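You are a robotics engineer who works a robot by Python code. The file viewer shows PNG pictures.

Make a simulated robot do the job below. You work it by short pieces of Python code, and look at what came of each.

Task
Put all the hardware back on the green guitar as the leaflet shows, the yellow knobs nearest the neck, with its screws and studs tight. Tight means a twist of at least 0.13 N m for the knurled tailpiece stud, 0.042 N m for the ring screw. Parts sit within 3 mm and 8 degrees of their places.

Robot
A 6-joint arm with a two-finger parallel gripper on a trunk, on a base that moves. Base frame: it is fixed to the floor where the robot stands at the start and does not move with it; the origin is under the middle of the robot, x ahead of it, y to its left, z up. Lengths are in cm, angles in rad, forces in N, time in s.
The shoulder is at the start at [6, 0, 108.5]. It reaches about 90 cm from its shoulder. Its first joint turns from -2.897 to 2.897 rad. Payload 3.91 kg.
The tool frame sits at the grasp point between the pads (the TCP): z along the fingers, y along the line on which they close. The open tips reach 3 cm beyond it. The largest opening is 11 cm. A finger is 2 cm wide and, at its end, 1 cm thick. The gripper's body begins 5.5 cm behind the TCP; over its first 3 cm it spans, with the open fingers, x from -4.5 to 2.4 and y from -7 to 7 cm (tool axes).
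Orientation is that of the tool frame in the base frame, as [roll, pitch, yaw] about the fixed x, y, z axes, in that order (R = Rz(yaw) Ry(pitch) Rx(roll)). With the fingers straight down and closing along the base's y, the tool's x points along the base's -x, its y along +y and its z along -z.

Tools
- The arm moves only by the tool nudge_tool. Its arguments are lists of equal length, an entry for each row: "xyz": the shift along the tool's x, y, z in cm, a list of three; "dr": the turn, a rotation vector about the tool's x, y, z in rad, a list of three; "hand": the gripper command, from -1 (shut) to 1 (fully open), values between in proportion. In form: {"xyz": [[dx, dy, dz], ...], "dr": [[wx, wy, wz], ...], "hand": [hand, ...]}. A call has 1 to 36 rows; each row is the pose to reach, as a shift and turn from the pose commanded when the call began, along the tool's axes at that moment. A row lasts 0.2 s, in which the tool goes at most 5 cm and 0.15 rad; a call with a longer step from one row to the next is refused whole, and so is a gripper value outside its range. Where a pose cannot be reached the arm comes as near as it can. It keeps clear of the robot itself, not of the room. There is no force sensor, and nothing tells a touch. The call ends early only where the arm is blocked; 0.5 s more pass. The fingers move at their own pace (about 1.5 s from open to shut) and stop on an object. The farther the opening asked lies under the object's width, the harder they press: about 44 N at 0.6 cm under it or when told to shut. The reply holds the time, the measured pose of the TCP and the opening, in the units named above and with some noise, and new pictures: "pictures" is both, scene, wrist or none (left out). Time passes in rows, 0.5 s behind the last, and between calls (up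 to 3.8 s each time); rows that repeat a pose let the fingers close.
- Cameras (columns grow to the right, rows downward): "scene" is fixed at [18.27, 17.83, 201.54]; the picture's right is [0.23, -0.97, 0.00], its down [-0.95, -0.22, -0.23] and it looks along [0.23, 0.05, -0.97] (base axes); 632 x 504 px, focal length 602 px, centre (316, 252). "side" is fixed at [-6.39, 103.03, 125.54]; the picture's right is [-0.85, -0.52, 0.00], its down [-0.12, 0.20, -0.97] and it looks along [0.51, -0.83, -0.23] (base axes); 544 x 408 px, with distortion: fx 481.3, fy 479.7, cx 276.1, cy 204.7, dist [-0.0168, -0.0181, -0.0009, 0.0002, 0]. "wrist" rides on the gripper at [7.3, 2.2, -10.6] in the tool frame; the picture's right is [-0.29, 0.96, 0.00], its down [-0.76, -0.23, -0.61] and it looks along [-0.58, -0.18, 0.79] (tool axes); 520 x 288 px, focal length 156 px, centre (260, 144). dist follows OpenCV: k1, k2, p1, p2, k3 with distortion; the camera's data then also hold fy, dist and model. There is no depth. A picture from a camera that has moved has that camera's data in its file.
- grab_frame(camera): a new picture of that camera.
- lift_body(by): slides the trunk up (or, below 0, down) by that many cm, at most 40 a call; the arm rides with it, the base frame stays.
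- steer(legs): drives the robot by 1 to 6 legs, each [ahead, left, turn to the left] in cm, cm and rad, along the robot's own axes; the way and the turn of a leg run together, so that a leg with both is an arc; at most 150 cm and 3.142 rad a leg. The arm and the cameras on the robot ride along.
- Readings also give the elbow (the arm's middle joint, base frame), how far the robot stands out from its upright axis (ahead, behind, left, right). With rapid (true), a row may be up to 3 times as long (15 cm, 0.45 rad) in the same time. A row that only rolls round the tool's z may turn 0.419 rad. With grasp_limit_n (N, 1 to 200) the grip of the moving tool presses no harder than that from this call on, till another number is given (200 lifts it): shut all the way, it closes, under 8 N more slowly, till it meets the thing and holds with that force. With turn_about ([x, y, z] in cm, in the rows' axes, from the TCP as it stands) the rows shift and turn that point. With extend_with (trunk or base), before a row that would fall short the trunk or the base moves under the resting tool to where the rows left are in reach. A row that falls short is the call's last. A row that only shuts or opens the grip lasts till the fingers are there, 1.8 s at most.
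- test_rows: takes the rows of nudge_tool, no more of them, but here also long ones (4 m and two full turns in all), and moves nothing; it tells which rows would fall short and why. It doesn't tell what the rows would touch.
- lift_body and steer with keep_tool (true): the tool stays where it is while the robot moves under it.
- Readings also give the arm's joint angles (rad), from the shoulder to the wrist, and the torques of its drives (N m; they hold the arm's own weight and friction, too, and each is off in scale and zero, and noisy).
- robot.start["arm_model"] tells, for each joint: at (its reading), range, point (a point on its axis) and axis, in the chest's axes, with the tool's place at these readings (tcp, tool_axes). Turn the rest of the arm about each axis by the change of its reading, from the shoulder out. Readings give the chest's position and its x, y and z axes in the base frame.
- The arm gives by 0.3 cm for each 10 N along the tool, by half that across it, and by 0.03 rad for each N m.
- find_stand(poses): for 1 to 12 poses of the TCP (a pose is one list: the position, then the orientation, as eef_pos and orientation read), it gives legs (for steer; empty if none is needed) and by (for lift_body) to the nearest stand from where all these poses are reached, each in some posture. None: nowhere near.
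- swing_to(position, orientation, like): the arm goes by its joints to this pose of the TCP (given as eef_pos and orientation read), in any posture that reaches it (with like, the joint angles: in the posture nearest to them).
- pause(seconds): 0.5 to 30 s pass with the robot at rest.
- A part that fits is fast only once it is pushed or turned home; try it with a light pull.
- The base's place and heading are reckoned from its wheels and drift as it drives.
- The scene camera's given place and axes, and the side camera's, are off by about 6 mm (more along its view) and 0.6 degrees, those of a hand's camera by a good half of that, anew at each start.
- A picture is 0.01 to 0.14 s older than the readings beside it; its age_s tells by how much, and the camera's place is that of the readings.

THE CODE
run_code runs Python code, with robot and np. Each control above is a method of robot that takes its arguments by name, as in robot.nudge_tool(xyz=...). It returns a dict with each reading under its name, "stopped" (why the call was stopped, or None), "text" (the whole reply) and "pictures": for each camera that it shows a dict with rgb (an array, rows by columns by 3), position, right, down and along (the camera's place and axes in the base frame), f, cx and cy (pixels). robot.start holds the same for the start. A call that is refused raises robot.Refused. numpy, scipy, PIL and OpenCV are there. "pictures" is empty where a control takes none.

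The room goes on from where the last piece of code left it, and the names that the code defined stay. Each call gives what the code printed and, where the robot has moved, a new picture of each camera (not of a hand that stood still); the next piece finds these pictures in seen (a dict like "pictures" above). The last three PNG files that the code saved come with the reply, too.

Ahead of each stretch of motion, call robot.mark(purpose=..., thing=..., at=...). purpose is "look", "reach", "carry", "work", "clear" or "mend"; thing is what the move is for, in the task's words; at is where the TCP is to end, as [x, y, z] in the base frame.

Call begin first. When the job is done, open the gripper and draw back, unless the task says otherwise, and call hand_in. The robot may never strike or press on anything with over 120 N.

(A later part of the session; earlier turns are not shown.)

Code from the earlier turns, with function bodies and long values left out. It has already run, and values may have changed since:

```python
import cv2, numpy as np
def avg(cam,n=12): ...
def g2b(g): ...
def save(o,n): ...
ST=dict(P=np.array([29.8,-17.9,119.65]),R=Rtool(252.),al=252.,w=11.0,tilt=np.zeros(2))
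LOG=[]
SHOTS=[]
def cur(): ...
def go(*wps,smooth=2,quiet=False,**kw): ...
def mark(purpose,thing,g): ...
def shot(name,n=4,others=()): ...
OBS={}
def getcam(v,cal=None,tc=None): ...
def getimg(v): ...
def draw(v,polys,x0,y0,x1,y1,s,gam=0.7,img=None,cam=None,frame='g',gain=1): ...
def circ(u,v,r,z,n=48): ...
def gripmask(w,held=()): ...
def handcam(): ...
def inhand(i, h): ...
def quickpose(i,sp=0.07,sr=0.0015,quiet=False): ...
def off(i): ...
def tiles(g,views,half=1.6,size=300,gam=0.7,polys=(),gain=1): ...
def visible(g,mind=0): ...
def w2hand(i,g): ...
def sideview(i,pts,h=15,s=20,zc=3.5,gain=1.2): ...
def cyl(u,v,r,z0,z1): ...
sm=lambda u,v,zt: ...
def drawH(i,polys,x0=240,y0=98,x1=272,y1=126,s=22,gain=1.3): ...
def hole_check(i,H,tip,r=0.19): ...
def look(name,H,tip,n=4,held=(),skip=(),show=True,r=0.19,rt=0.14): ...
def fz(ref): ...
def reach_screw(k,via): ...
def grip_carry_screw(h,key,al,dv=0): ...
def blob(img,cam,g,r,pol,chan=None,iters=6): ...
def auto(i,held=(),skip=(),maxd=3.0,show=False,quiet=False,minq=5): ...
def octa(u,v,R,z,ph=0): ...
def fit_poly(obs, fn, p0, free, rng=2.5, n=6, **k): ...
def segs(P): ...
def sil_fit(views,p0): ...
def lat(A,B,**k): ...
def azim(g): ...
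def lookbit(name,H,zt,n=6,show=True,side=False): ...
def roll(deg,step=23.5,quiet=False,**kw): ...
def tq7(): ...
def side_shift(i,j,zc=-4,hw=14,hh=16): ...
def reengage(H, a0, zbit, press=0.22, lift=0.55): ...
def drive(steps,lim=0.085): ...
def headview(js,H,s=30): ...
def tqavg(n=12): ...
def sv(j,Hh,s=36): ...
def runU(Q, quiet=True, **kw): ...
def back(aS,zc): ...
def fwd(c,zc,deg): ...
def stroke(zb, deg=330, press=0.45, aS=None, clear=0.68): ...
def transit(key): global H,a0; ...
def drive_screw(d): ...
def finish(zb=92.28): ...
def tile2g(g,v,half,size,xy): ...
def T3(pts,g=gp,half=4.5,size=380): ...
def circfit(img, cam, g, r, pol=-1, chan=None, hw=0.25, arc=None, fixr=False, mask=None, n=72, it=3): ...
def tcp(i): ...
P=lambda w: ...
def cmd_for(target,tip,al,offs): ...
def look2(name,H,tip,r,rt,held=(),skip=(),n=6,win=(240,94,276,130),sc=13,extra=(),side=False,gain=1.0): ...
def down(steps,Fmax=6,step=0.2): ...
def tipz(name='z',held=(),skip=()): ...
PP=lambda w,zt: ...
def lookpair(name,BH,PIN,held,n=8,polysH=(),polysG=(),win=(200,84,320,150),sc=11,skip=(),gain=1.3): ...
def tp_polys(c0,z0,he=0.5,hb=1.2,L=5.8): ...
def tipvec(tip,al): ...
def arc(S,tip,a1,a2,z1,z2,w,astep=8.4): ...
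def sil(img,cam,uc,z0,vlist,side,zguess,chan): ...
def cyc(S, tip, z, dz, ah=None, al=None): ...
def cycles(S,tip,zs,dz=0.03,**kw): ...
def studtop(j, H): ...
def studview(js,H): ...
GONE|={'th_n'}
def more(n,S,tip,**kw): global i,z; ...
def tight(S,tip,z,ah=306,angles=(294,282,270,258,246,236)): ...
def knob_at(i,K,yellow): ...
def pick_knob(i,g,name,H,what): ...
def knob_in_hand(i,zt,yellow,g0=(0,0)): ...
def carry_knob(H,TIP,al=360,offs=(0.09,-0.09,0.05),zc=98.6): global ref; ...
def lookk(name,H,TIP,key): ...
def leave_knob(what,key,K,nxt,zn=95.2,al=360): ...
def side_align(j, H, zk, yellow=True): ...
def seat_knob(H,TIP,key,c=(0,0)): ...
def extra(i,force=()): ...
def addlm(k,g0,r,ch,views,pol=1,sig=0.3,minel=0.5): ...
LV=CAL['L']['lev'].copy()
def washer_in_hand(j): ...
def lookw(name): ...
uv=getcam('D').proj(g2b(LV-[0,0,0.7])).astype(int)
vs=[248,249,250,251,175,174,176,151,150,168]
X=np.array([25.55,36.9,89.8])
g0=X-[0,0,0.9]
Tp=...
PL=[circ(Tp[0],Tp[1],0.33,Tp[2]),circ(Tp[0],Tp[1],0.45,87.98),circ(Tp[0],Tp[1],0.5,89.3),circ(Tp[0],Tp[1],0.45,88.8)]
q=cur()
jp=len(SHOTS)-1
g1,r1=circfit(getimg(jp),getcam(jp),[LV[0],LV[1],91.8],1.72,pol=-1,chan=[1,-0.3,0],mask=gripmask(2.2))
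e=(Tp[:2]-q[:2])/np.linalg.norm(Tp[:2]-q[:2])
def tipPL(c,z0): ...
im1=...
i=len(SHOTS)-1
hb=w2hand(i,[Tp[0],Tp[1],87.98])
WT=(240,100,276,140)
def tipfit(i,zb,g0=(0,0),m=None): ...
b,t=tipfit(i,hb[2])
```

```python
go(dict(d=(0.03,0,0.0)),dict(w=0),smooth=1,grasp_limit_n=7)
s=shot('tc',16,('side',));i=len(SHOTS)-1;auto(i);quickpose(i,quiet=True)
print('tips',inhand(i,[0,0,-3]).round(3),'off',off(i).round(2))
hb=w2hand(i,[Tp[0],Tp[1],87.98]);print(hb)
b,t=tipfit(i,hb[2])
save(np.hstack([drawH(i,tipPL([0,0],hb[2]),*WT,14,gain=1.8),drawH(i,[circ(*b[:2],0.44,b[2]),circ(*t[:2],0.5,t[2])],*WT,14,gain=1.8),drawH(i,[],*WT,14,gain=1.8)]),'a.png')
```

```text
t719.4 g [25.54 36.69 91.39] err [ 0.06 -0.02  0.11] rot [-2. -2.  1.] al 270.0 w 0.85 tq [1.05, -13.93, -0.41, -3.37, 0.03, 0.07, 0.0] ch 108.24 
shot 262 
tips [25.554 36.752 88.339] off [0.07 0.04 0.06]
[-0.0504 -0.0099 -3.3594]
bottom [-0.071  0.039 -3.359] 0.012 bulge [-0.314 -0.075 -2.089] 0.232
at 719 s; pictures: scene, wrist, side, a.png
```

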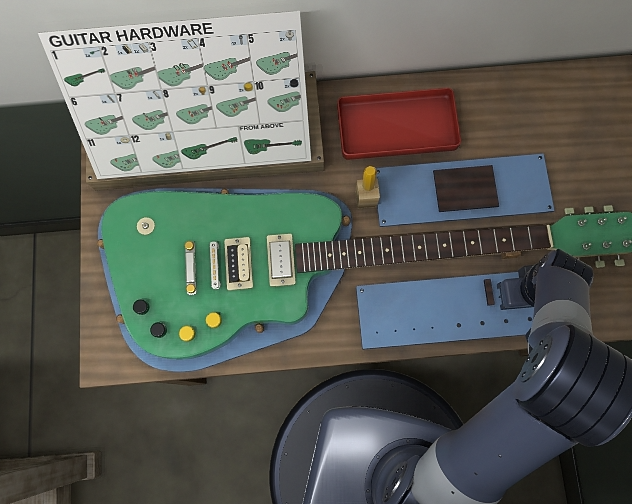

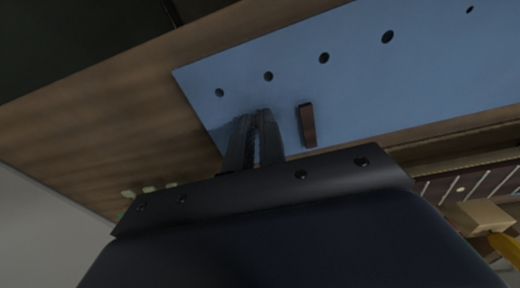

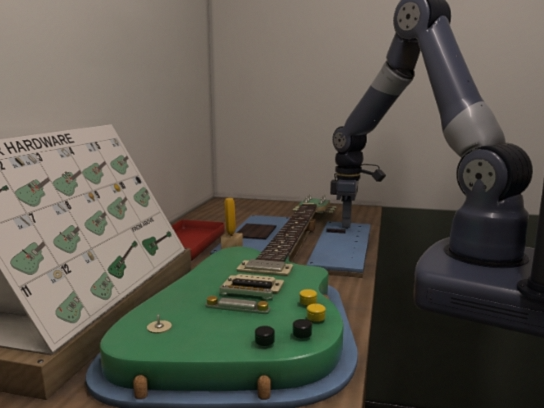

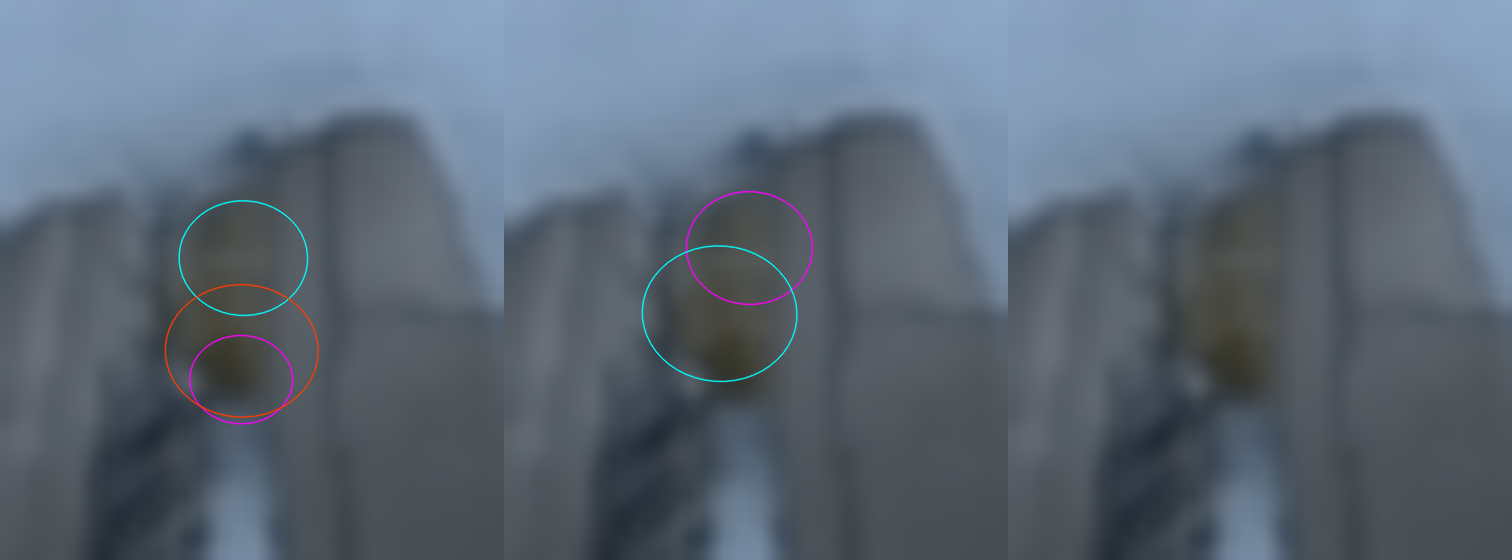

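```python
mark('carry','cream switch tip',[LV[0],LV[1],97.3])
go(dict(n=2),dict(d=(0,0,0.5),step=0.3),dict(d=(-0.3,0,3.8),step=1.5),grasp_limit_n=30)
s=shot('td',32,('side',));j=len(SHOTS)-1
b,t=tipfit(j,-3.36)
def enh(j,win,sc,polys=(),gain=2.5):
    return drawH(j,list(polys),*win,sc,gain=gain)
im=getimg(j);ch=im@np.array([1,0.3,-1.3],np.float32)
c=cv2.resize(ch[WT[1]:WT[3],WT[0]:WT[2]],None,fx=14,fy=14,interpolation=cv2.INTER_CUBIC);c=np.clip((c+30)/50,0,1)*255
save(np.hstack([enh(j,WT,14,tipPL([0,0],-3.36)),enh(j,WT,14),np.repeat(c[...,None],3,2).astype(np.uint8)]),'a.png')
```

```text
t721.5 g [25.47 36.58 95.66] err [ 0.3  -0.13  0.08] rot [-2. -2.  3.] al 270.0 w 0.84 tq [1.38, -13.61, -0.36, -4.61, 0.09, 0.15, -0.02] ch 108.23 
bottom [-0.044  0.04  -3.36 ] 0.017 bulge [-0.329 -0.077 -2.09 ] 0.195
at 721 s; pictures: scene, wrist, side, a.png
```

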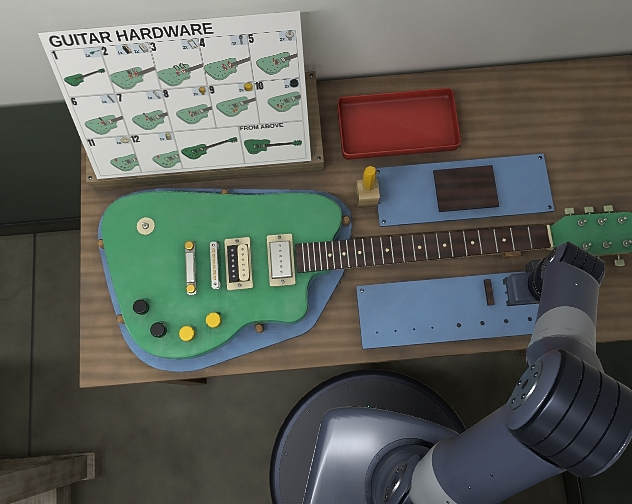

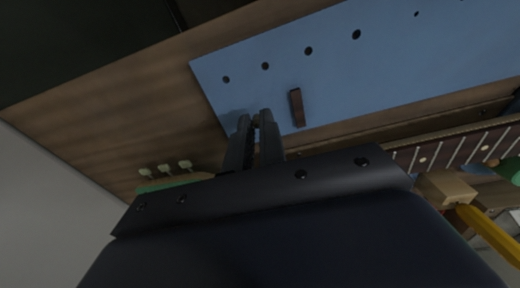

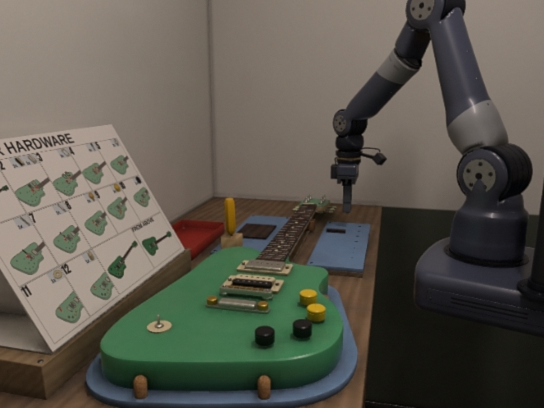

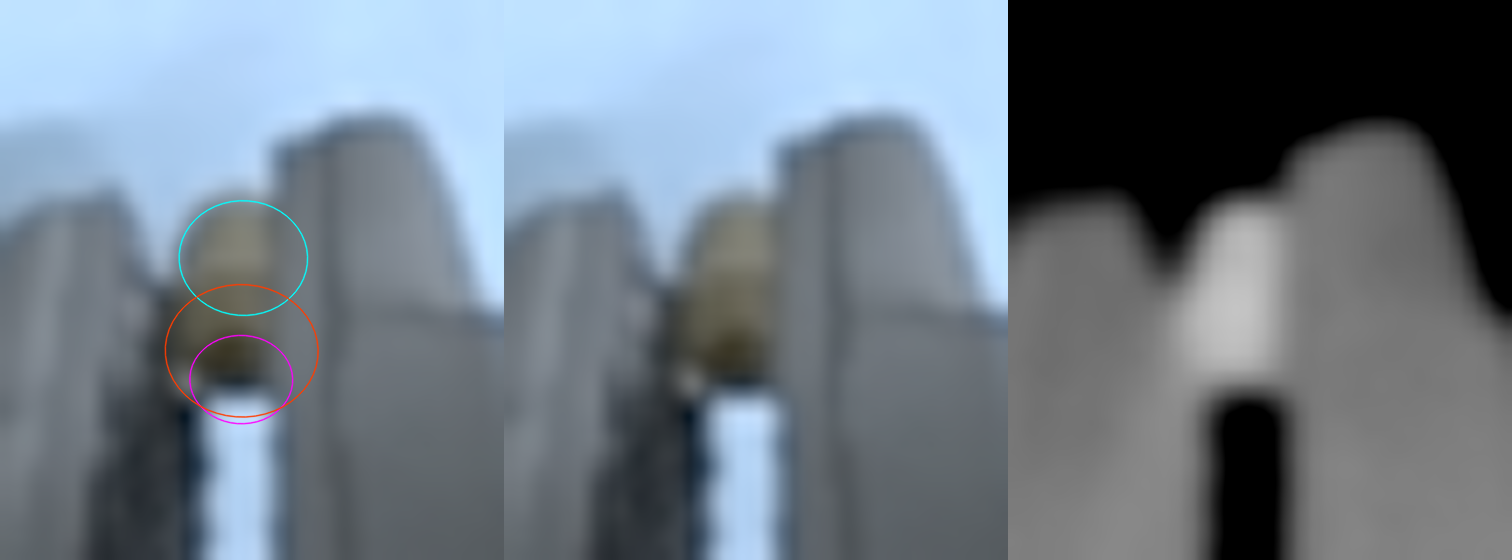

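```python
np.set_printoptions(linewidth=200,suppress=True)
for v in (260,261,262,263):
    im=getimg(v);print(v)
    for k in range(3): print(np.round(im[108:136,256:258,k].mean(1)).astype(int))
ims=[]
for v in (261,262,263):
    im=getimg(v)[108:136,246:268];o=cv2.resize(np.clip(im*2.4,0,255).astype(np.uint8),None,fx=24,fy=24,interpolation=cv2.INTER_LANCZOS4);ims.append(o)
save(np.hstack(ims),'a.png')
hc=handcam();print([hc.proj(g2b(np.array(p))).round(2) for p in [(-0.45,0,-3.36),(0.33,0,-1.74),(0.5,0,-2.09),(0,0,-1.74),(-0.33,0,-1.74)]])
```

```text
260
[35 39 44 46 47 50 50 44 41 40 40 37 28 23 23 24 27 30 33 37 41 43 45 45 47 48 48 49]
[38 41 45 47 48 50 50 43 40 40 40 38 32 29 31 33 36 40 44 49 53 56 58 59 60 62 63 63]
[38 38 42 43 42 44 42 34 30 31 33 35 34 35 38 42 45 50 55 61 67 71 74 75 77 78 79 80]
261
[52 51 48 46 45 44 34 27 29 30 33 37 39 40 41 44 43 43 44 44 44 39 24 18 21 24 25 28]
[66 64 60 58 56 54 41 32 32 32 35 39 40 42 42 43 42 41 41 41 41 39 27 24 28 32 33 38]
[84 81 77 74 71 66 49 35 31 30 32 36 37 37 36 36 33 30 30 30 33 35 28 29 36 40 43 48]
262
[48 36 26 25 27 25 23 24 25 26 28 27 26 26 26 24 20 19 17 16 18 23 26 26 28 29 34 39]
[60 47 35 32 34 30 27 27 27 28 30 28 27 26 26 24 21 18 17 17 20 28 32 34 36 38 43 49]
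[75 60 46 42 42 36 28 26 25 26 28 26 24 23 23 20 16 14 13 15 22 34 40 42 46 48 54 61]
263
[59 59 60 61 60 51 39 37 38 38 39 33 30 29 28 22 16 14 11 10 36 64 65 61 61 60 60 60]
[77 77 77 77 75 61 44 39 38 38 38 33 29 28 27 21 15 13 11 14 44 77 81 77 76 76 76 76]
[97 96 97 96 91 72 48 37 34 34 34 28 24 23 21 16 10  9 10 17 55 93 99 95 94 94 94 94]
[array([255.94, 114.54]), array([258.36, 130.13]), array([258.93, 129.58]), array([257.24, 127.16]), array([256.08, 124.11])]
at 721 s; pictures: a.png
```

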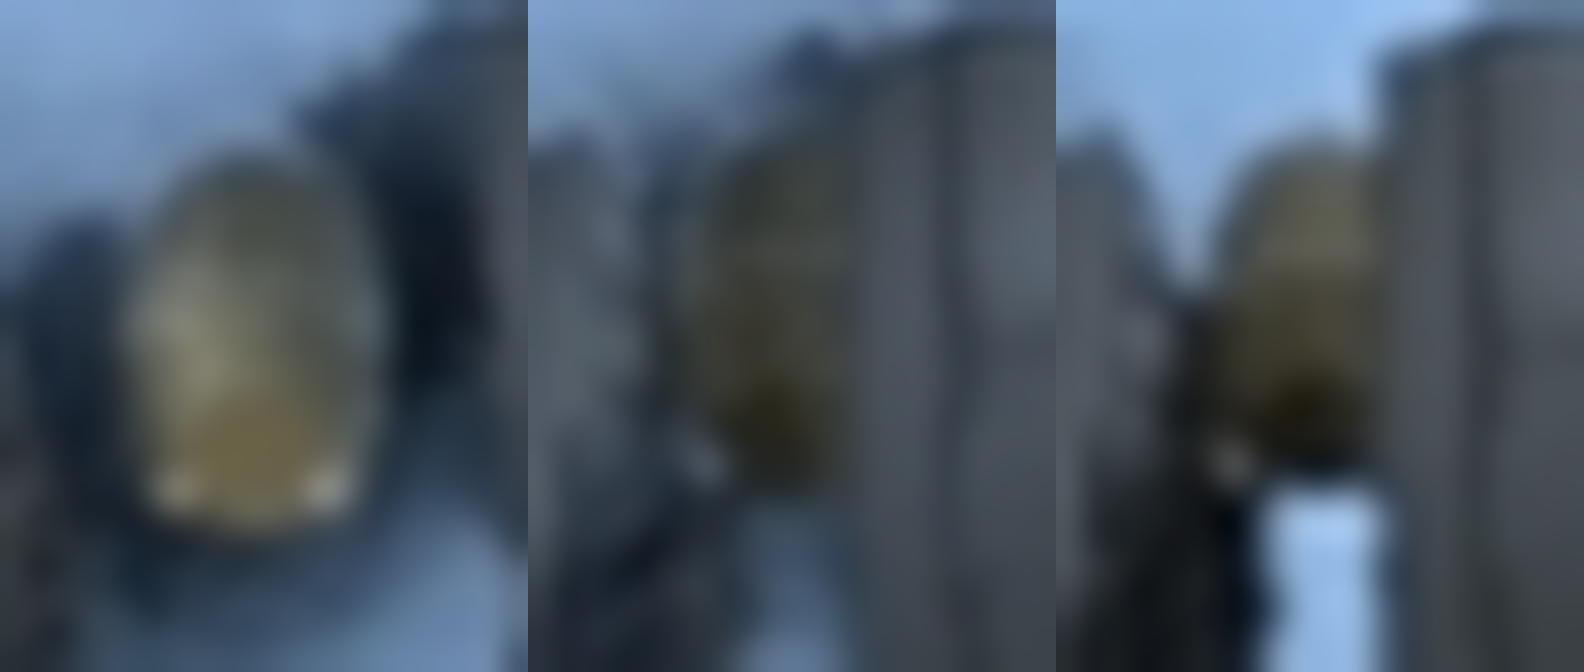

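```python
ob=[]
for v in (252,253,254,255,256,257,258,259):
    OBS.pop((v,'lev'),None);quickpose(v,quiet=True)
    gg,pk=blob(getimg(v),getcam(v),LV,0.15,1,chan=[0,0,1])
    print(v,None if gg is None else gg.round(3),round(pk,1))
t=tiles(LV-[0,0,0.8],[259,257,258],1.2,480,gain=1.3,polys=[circ(LV[0],LV[1],0.17,93.56),circ(LV[0],LV[1],0.17,92.1),circ(LV[0],LV[1],0.58,91.8)])
save(np.hstack(t),'a.png')
s=avg('side',24)[0]['rgb'];SIDE0=s
uv=getcam('D').proj(g2b(LV-[0,0,0.7])).astype(int)
save(np.hstack([draw('D',[circ(LV[0],LV[1],0.17,93.56),circ(LV[0],LV[1],0.17,92.1),circ(LV[0],LV[1],1.7,91.8)],uv[0]-16,uv[1]-16,uv[0]+16,uv[1]+16,20,img=s,gain=1.3),draw('D',[],uv[0]-16,uv[1]-16,uv[0]+16,uv[1]+16,20,img=s,gain=1.3)]),'b.png')
```

```text
252 [-43.373  56.702  93.561] 27.9
253 [-43.414  56.646  93.561] 58.8
254 [-43.427  56.681  93.561] 57.3
255 [-43.378  56.685  93.561] 64.2
256 [-43.369  56.685  93.561] 56.3
257 [-43.406  56.66   93.561] 41.9
258 [-43.394  56.701  93.561] 59.5
259 [-43.39   56.646  93.561] 29.7
at 721 s; pictures: a.png, b.png
```

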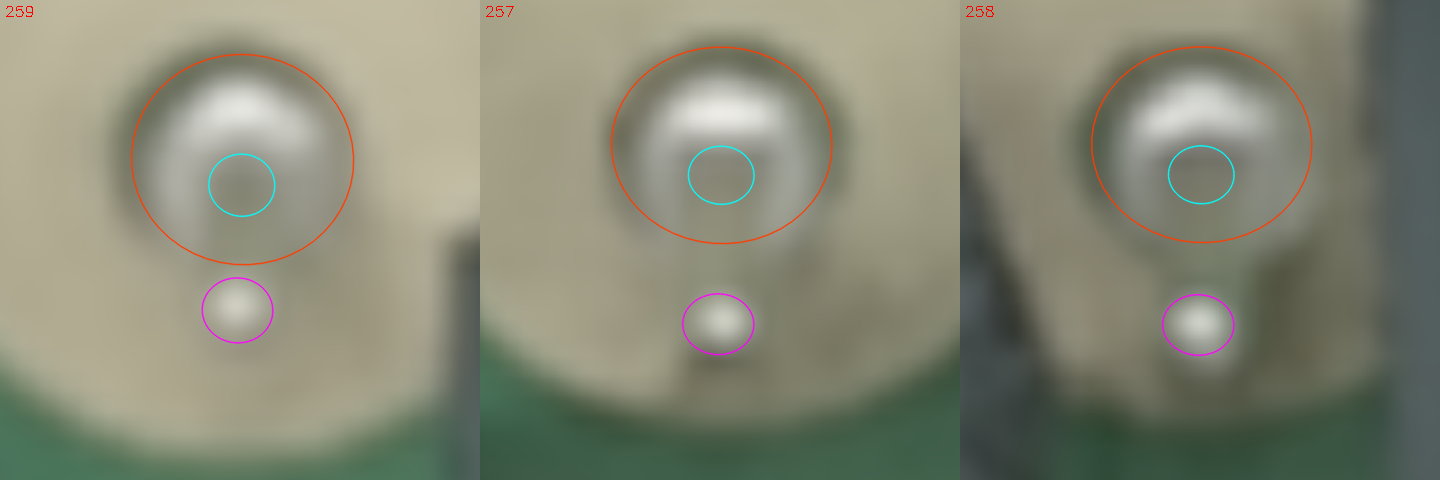

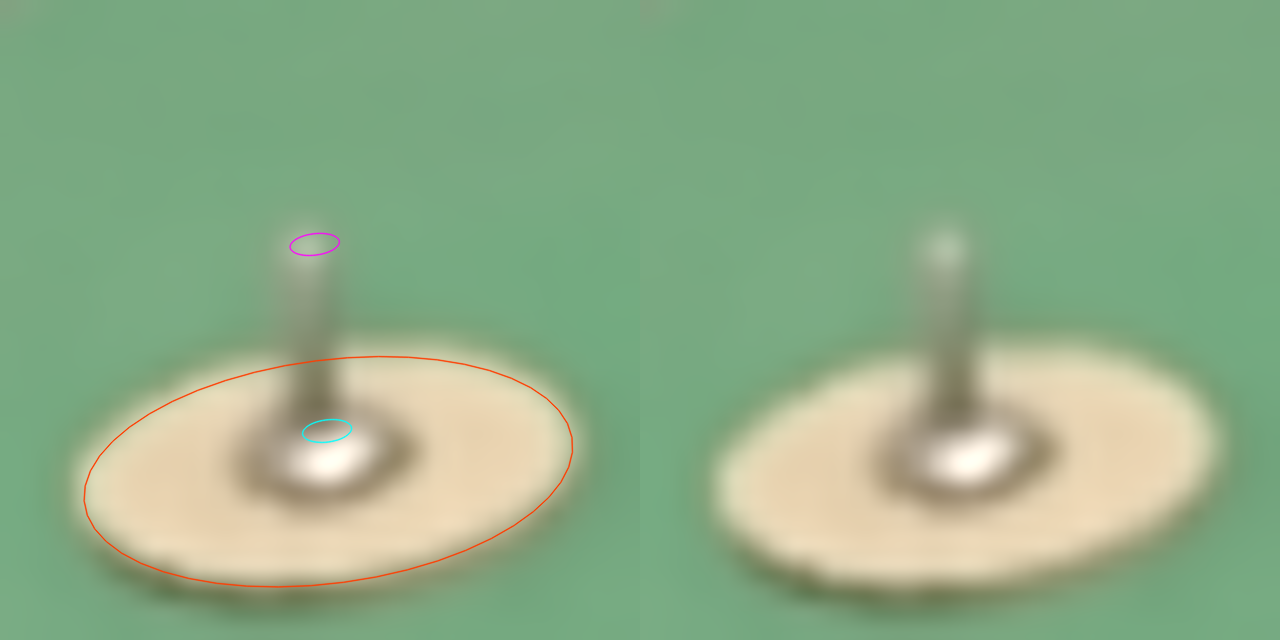

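```python
TIP=np.array([-0.09,0.0,-3.36]);HELD=(np.r_[circ(-0.09,0,0.5,-1.7),circ(-0.09,0,0.5,-3.4)]*[-1,1,-1],)
H=np.array([-43.39,56.68,93.62])
q=cmd_for(H+[0,0,0.38],TIP,270,(0.12,-0.08,0.2));p=cur()[:3];e=(q[:2]-p[:2])/np.linalg.norm(q[:2]-p[:2]);print(q)
go(dict(p=np.r_[p[:2]+3*e,98.6]),dict(p=np.r_[q[:2]-2.5*e,99.3]),dict(p=q+[0,0,0.9],n=2),dict(p=q,n=1))
ref=ST['r']['joint torques'][1]
def lookt(name):
    s=shot(name,16,('side',));i=len(SHOTS)-1
    auto(i,HELD,skip=('lev',));quickpose(i,quiet=True);t=inhand(i,TIP);d=H-t
    m=gripmask(ST['r']['grip_width']+0.1,HELD)
    g1,r1=circfit(getimg(i),getcam(i),[-43.34,56.68,91.8],1.726,pol=-1,chan=[1,-0.3,0],mask=m,fixr=True)
    print('off',off(i).round(2),'tip',t.round(3),'to go',d.round(3),'F %.1f'%fz(ref),'washer',g1.round(3),round(circfit.sg,3))
    hh=w2hand(i,H);hc=w2hand(i,[H[0],H[1],91.8])
    im0=drawH(i,[circ(hh[0],hh[1],0.17,hh[2]),circ(hc[0],hc[1],0.6,hc[2]),circ(*TIP[:2],0.45,TIP[2]),circ(hc[0],hc[1],1.72,hc[2])],236,90,276,134,11,gain=1.6)
    im3=drawH(i,[],236,90,276,134,11,gain=1.6)
    uv=getcam('D').proj(g2b(LV-[0,0,0.3])).astype(int)
    im1=draw('D',[circ(H[0],H[1],0.17,H[2]),circ(t[0],t[1],0.45,t[2])],uv[0]-20,uv[1]-22,uv[0]+20,uv[1]+22,11,img=s['side'],gain=1.5)
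    save(np.hstack([im0,im3,im1]),'a.png');return i,d
i,d=lookt('te')
```

```text
[-43.51  56.85  97.16]
t726.5 g [-43.5   56.77  97.32] err [ 0.01 -0.08  0.16] rot [-4. -4.  1.] al 270.0 w 0.84 tq [0.96, -25.3, -0.46, -6.99, 0.07, -0.04, 0.0] ch 108.52 
shot 264 np5 wb0 wb1 wb2 wb3 wb4 wb5 sa0 sa1 sa2 sa3 sa4 sa5 su_f
off [ 0.06 -0.05  0.06] tip [-43.444  56.702  93.86 ] to go [ 0.054 -0.022 -0.24 ] F 0.0 washer [-43.341  56.668  91.8  ] 0.019
at 727 s; pictures: scene, wrist, side, a.png
```

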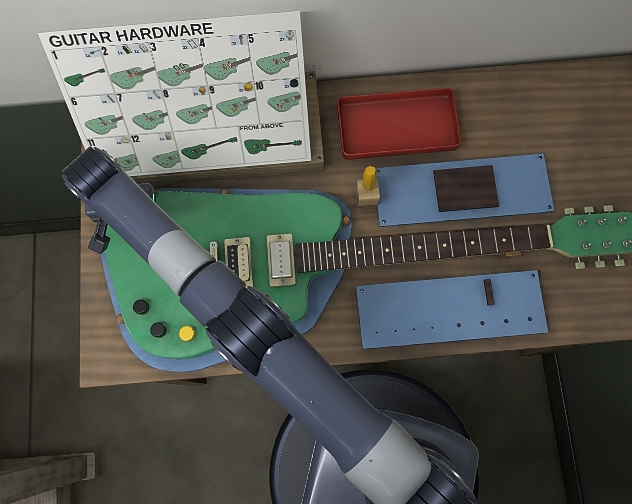

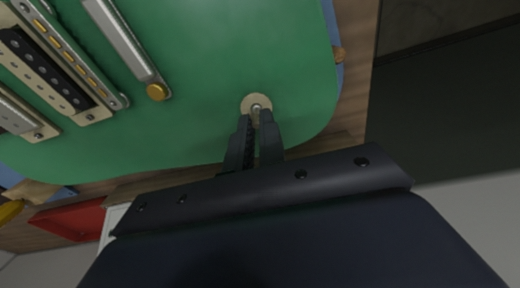

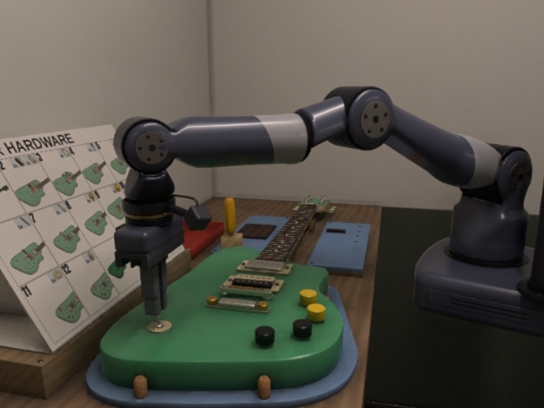

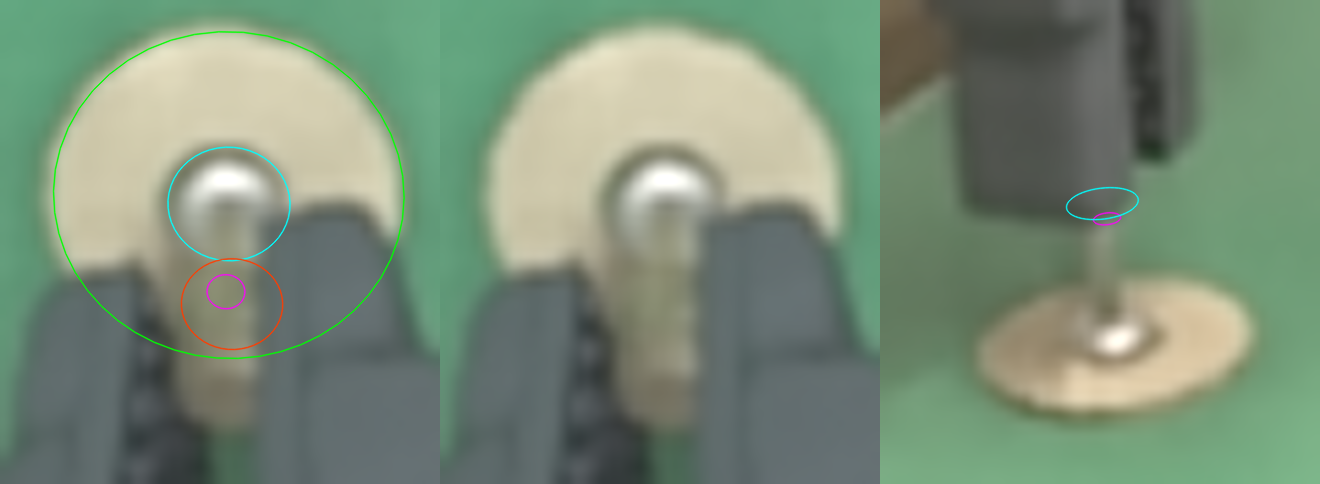

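```python
go(dict(d=(0.035,-0.015,-0.14)),smooth=1,quiet=True)
i,d=lookt('tf')
```

```text
shot 265 np5 wb0 wb1 wb2 wb3 wb4 wb5 sa0 sa1 sa2 sa3 sa4 sa5 su_f
off [-0.   -0.04  0.13] tip [-43.472  56.703  93.785] to go [ 0.082 -0.023 -0.165] F -0.5 washer [-43.364  56.672  91.8  ] 0.018
at 727 s; pictures: scene, wrist, side, a.png
```

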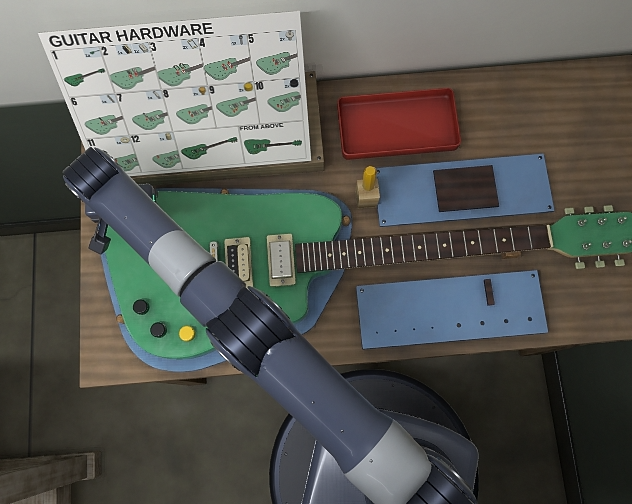

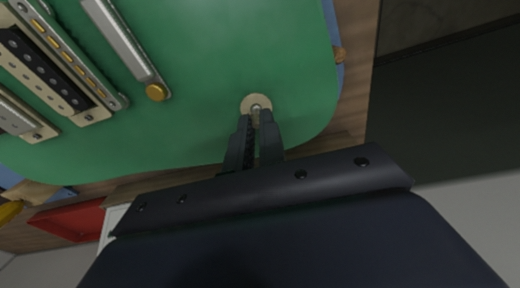

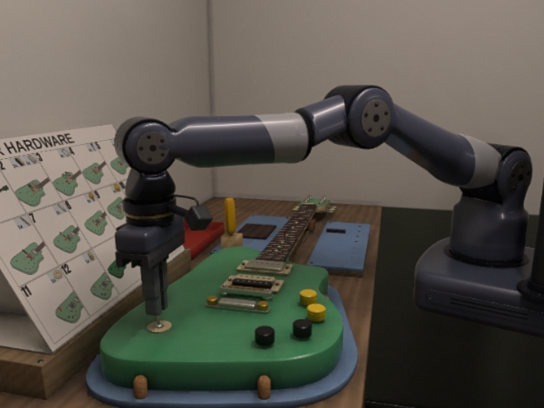

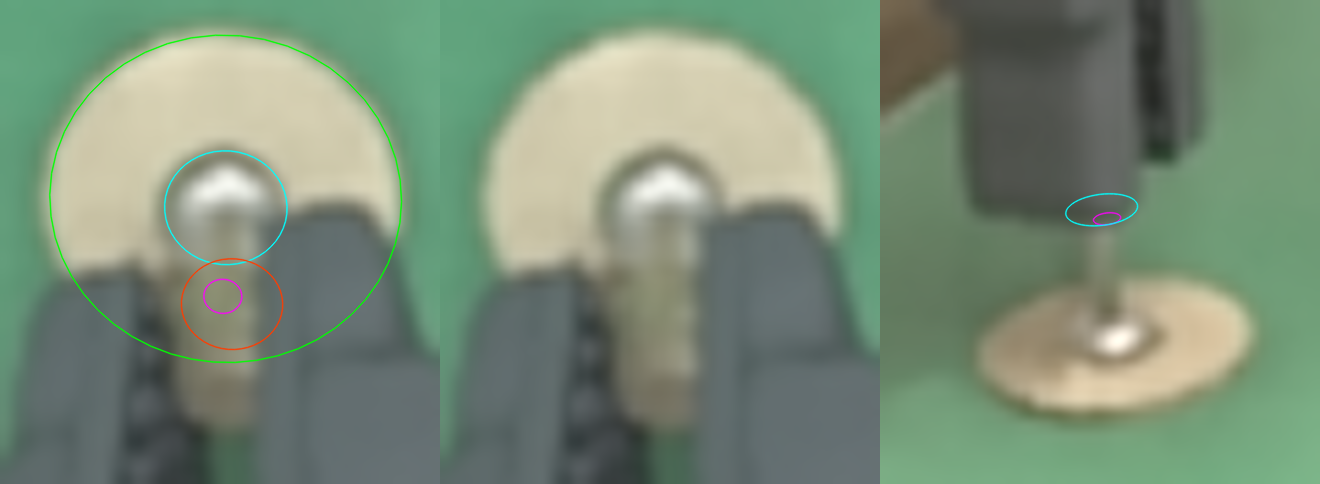

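```python
go(dict(d=(0.045,-0.01,-0.1)),smooth=1,quiet=True)
i,d=lookt('tg')
```

```text
shot 266 np5 wb0 wb1 wb2 wb3 wb4 wb5 sa0 sa1 sa2 sa3 sa4 sa5 su_f
off [ 0.08 -0.01  0.12] tip [-43.345  56.722  93.68 ] to go [-0.045 -0.042 -0.06 ] F -0.2 washer [-43.319  56.673  91.8  ] 0.014
at 727 s; pictures: scene, wrist, side, a.png
```

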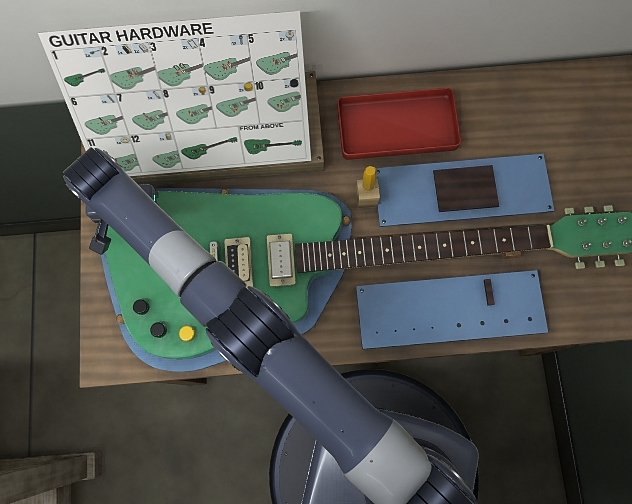

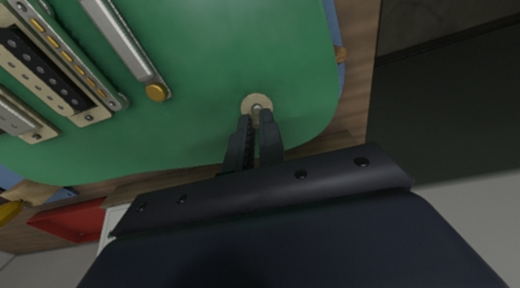

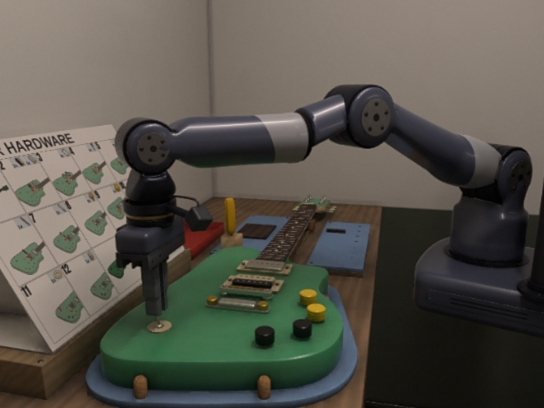

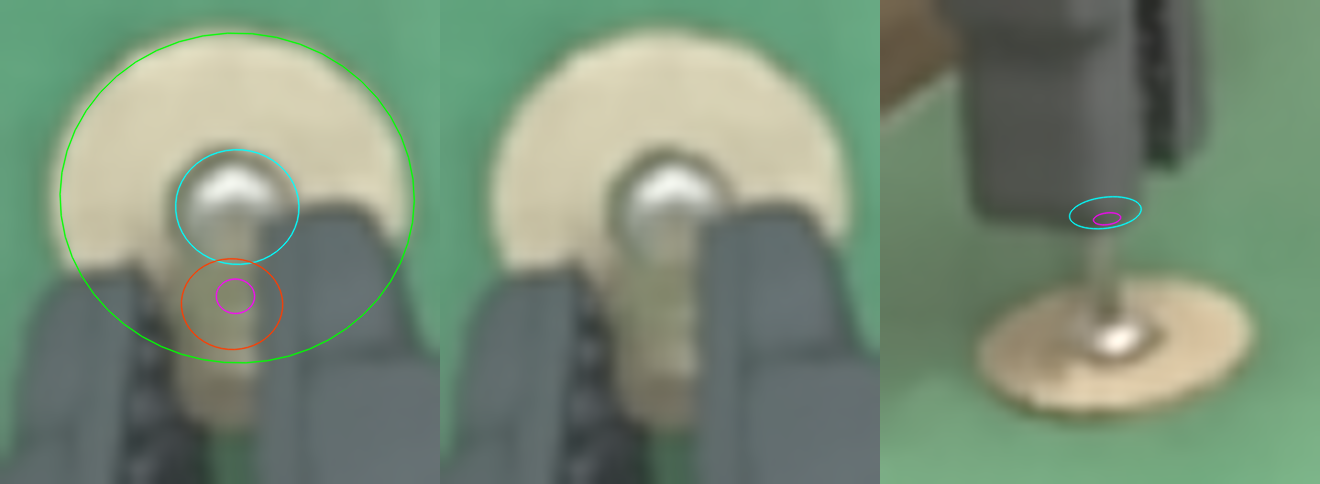

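```python
mark('work','cream switch tip',[H[0],H[1],96.0])
go(dict(d=(-0.01,-0.035,-0.1)),dict(d=(0,0,-0.25),step=0.13),smooth=1,quiet=True);print('F %.1f'%fz(ref),LOG[-1]['e'].round(2),(LOG[-1]['er']*1000).round(0))
i,d=lookt('th')
```

```text
F 0.4 [ 0.07 -0.07  0.25] [-2. -2.  1.]
shot 267 np5 wb0 wb1 wb2 wb3 wb4 wb5 sa0 sa1 sa2 sa3 sa4 sa5 su_f
off [ 0.12 -0.06  0.14] tip [-43.318  56.636  93.354] to go [-0.072  0.044  0.266] F 0.4 washer [-43.334  56.67   91.8  ] 0.014
at 728 s; pictures: scene, wrist, side, a.png
```

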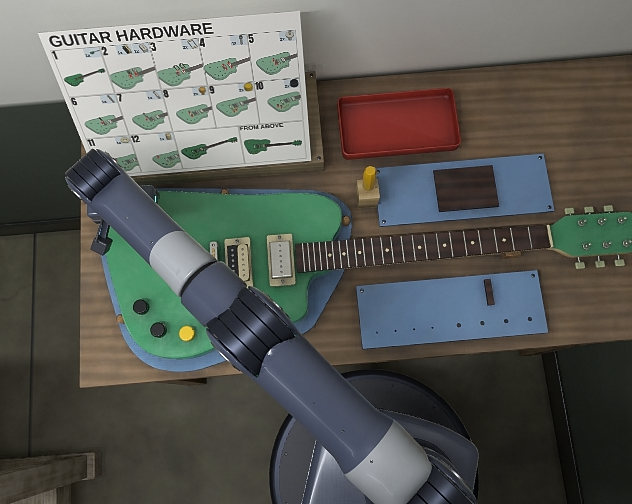

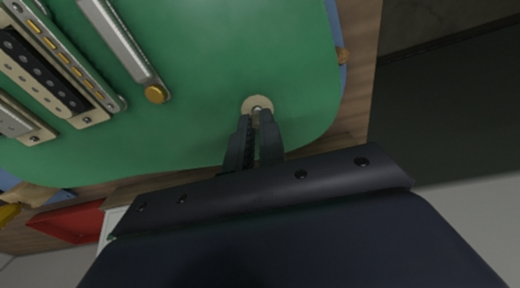

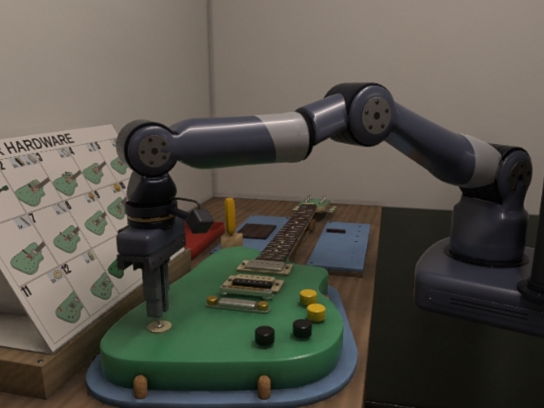

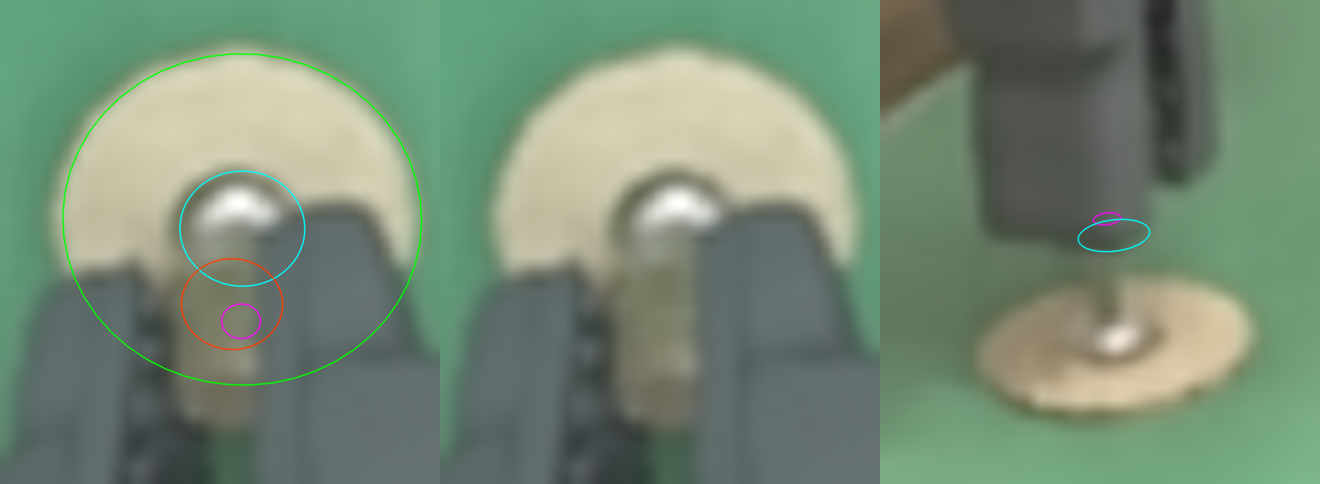

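```python
go(dict(d=(-0.035,0.025,-0.1)),dict(d=(0,0,-0.3),step=0.15),smooth=1,quiet=True);F=fz(ref);print('F %.1f'%F,LOG[-1]['e'].round(2),(LOG[-1]['er']*1000).round(0))
if F<3.5: down([0.35],Fmax=4,step=0.18)
i,d=lookt('ti')
```

```text
F -0.4 [ 0.17 -0.19  0.11] [-4. -4.  1.]
cmd z 95.82 err [ 0.06 -0.22  0.16] rot [ 0. -2.  1.] F 2.0 w 0.84 tq7 -0.01
shot 268 wb1 wb2 wb3 wb4 wb5 sa0 sa1 sa2 sa3 sa4 sa5 su_f
off [ 0.14 -0.12  0.19] tip [-43.335  56.6    92.648] to go [-0.055  0.08   0.972] F 2.0 washer [-43.327  56.651  91.8  ] 0.017
at 730 s; pictures: scene, wrist, side, a.png
```

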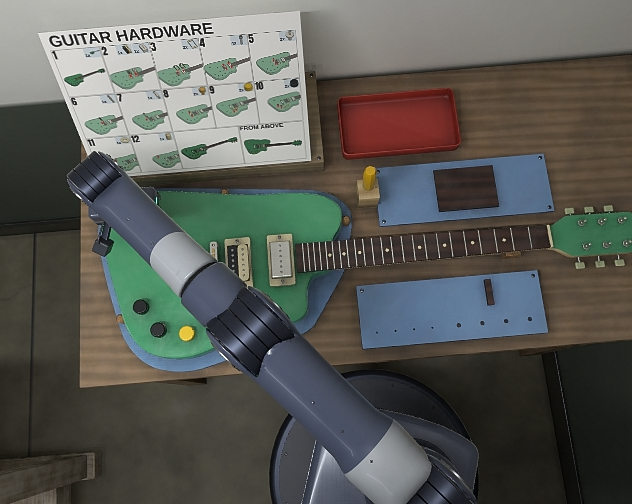

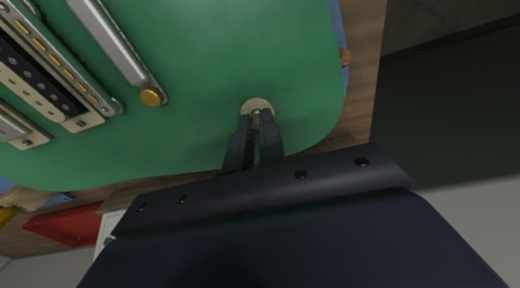

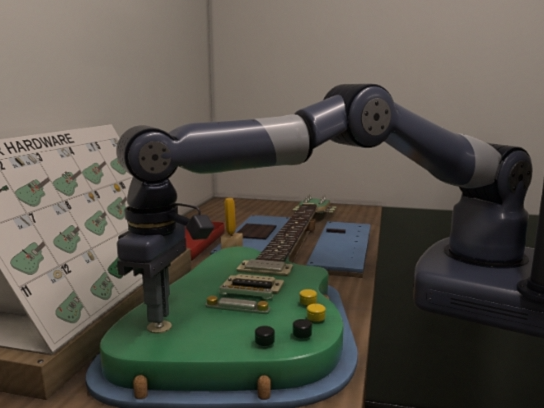

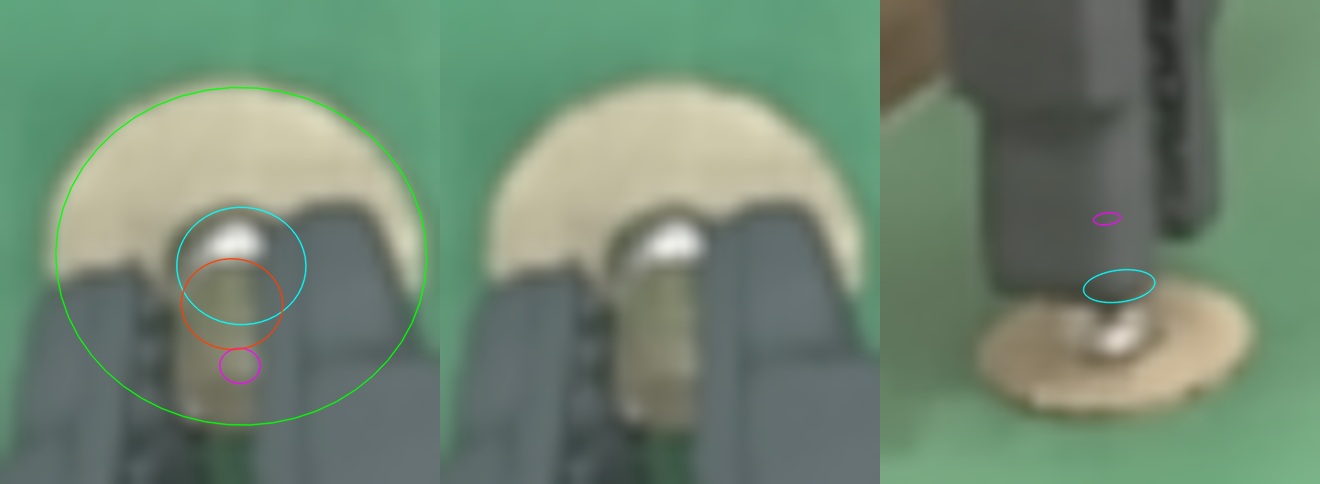

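```python
go(dict(d=(-0.02,0.04,-0.3),step=0.15),smooth=1,quiet=True);F=fz(ref);print('F %.1f'%F,LOG[-1]['e'].round(2),(LOG[-1]['er']*1000).round(0))
i,d=lookt('tj')
```

```text
F 6.8 [ 0.15 -0.19  0.46] [ 0. -2.  1.]
shot 269 wb1 wb2 wb3 wb4 wb5 sa0 sa1 sa2 sa3 sa4 sa5 su_f
off [ 0.16 -0.13  0.42] tip [-43.329  56.63   92.576] to go [-0.061  0.05   1.044] F 6.8 washer [-43.304  56.665  91.8  ] 0.018
at 731 s; pictures: scene, wrist, side, a.png
```

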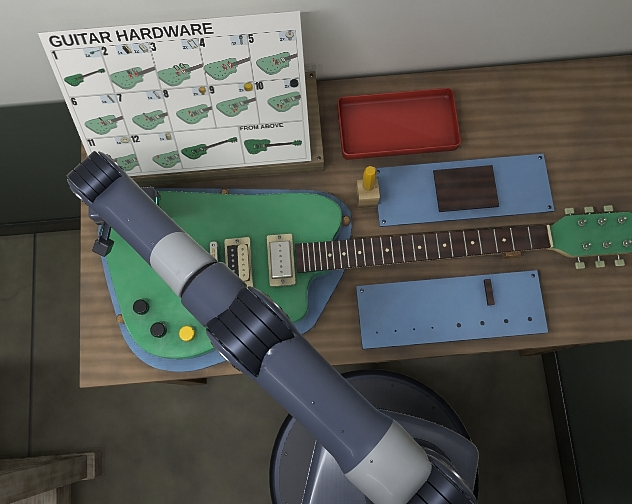

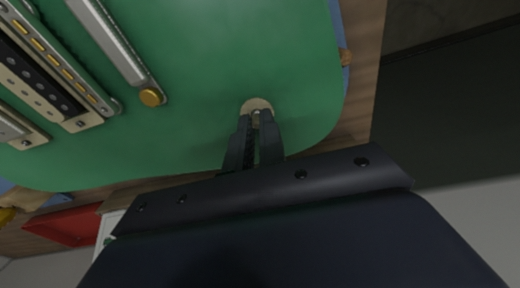

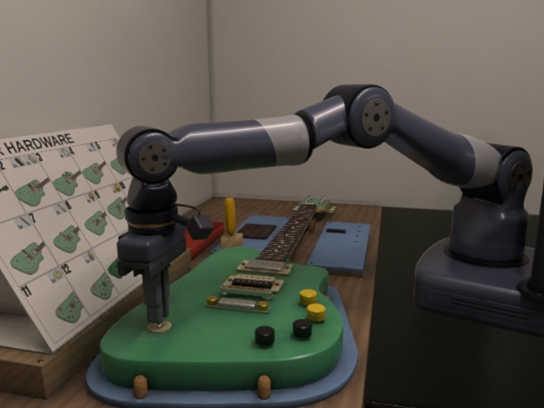

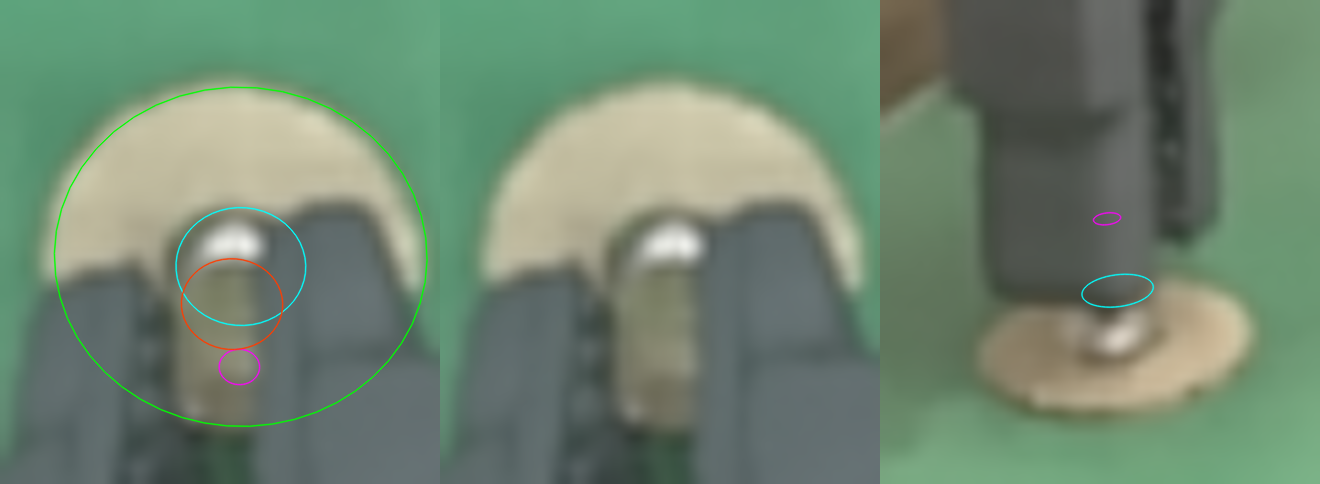

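```python
down([0.35],Fmax=30,step=0.18)
i,d=lookt('tk')
```

```text
cmd z 95.17 err [ 0.14 -0.18  0.81] rot [ 0. -2.  1.] F 11.7 w 0.84 tq7 0.06
shot 270 wb1 wb2 wb3 wb4 wb5 sa0 sa1 sa2 sa3 sa4 sa5 su_f
off [ 0.14 -0.12  0.76] tip [-43.353  56.647  92.569] to go [-0.037  0.033  1.051] F 11.7 washer [-43.313  56.666  91.8  ] 0.016
at 731 s; pictures: scene, wrist, side, a.png
```

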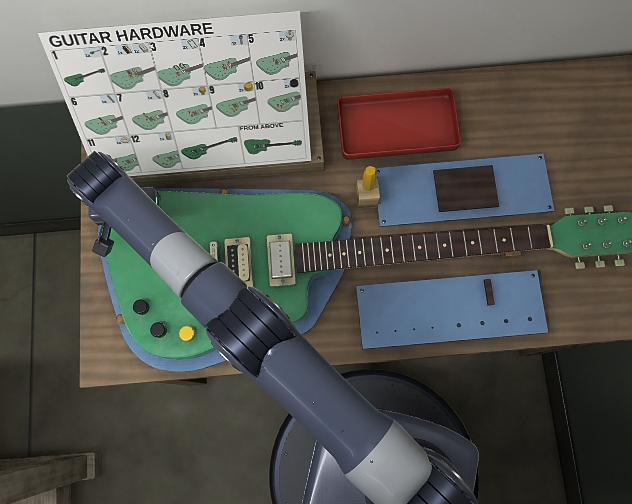

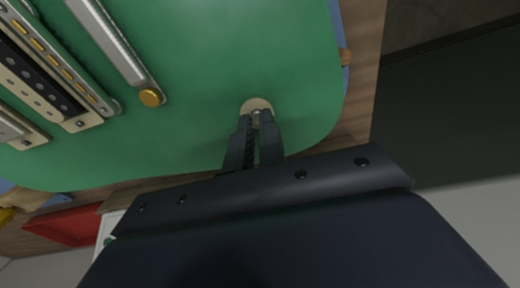

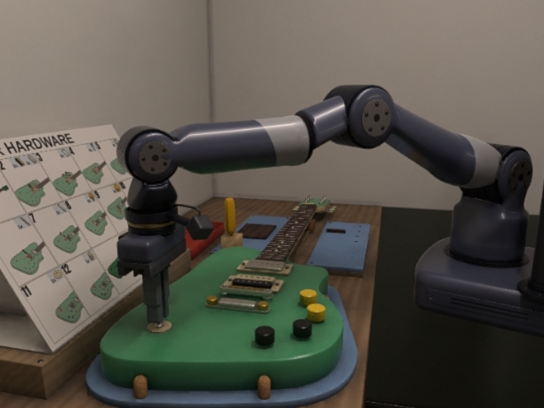

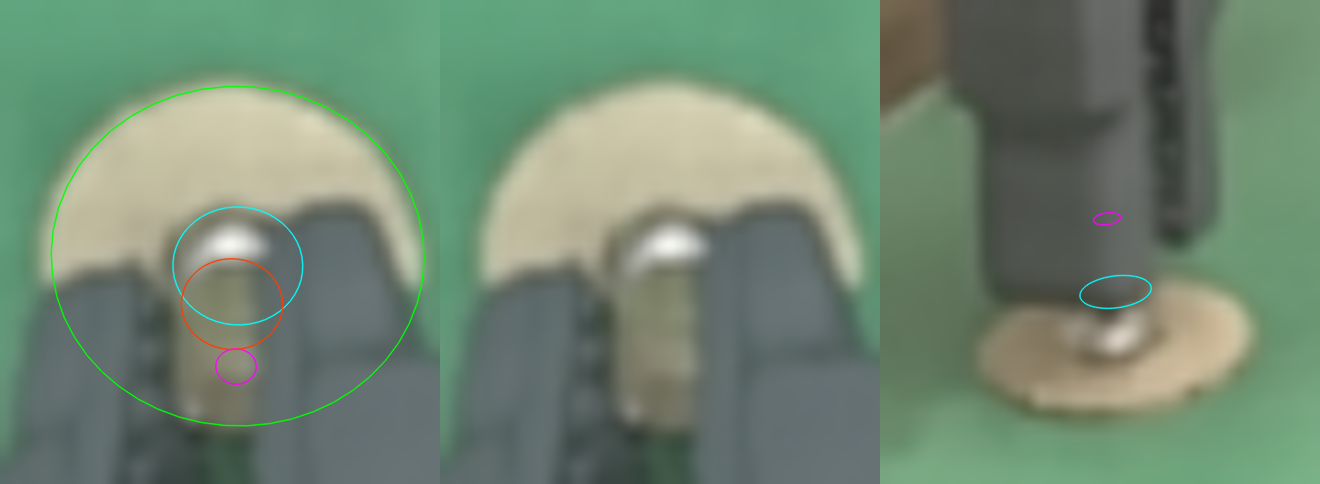

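```python
q=cur();mark('clear','cream switch tip',[q[0],q[1],100])
go(dict(z=95.72,step=0.6),dict(w=2.6),dict(n=2),dict(z=100,w=3.6,step=1.5),smooth=1,quiet=True,grasp_limit_n=200)
HELD=();GONE.add('lev')
s=shot('tz',16,('side',));i=len(SHOTS)-1;auto(i);quickpose(i,quiet=True);print(off(i).round(2),ST['r']['grip_width'])
PL=tipPL(H,92.57)+[circ(H[0],H[1],1.72,91.8)]
uv=getcam('D').proj(g2b(LV-[0,0,0.5])).astype(int)
im1=draw('D',[],uv[0]-20,uv[1]-20,uv[0]+20,uv[1]+20,12,img=s['side'],gain=1.3)
im2=draw('D',PL,uv[0]-20,uv[1]-20,uv[0]+20,uv[1]+20,12,img=s['side'],gain=1.3)
save(np.vstack([np.hstack(tiles(LV-[0,0,1.],[i],2.4,480,polys=PL,gain=1.3)+tiles(LV-[0,0,1.],[i],2.4,480,gain=1.3)),np.hstack([im2,im1])]),'a.png')
```

```text
shot 271 np2 np3 np4 np5 wb0 wb1 wb2 wb3 wb4 wb5 sa0 sa1 sa2 sa3 sa4 sa5 su_f
[ 0.07 -0.05  0.22] 3.66
at 733 s; pictures: scene, wrist, side, a.png
```

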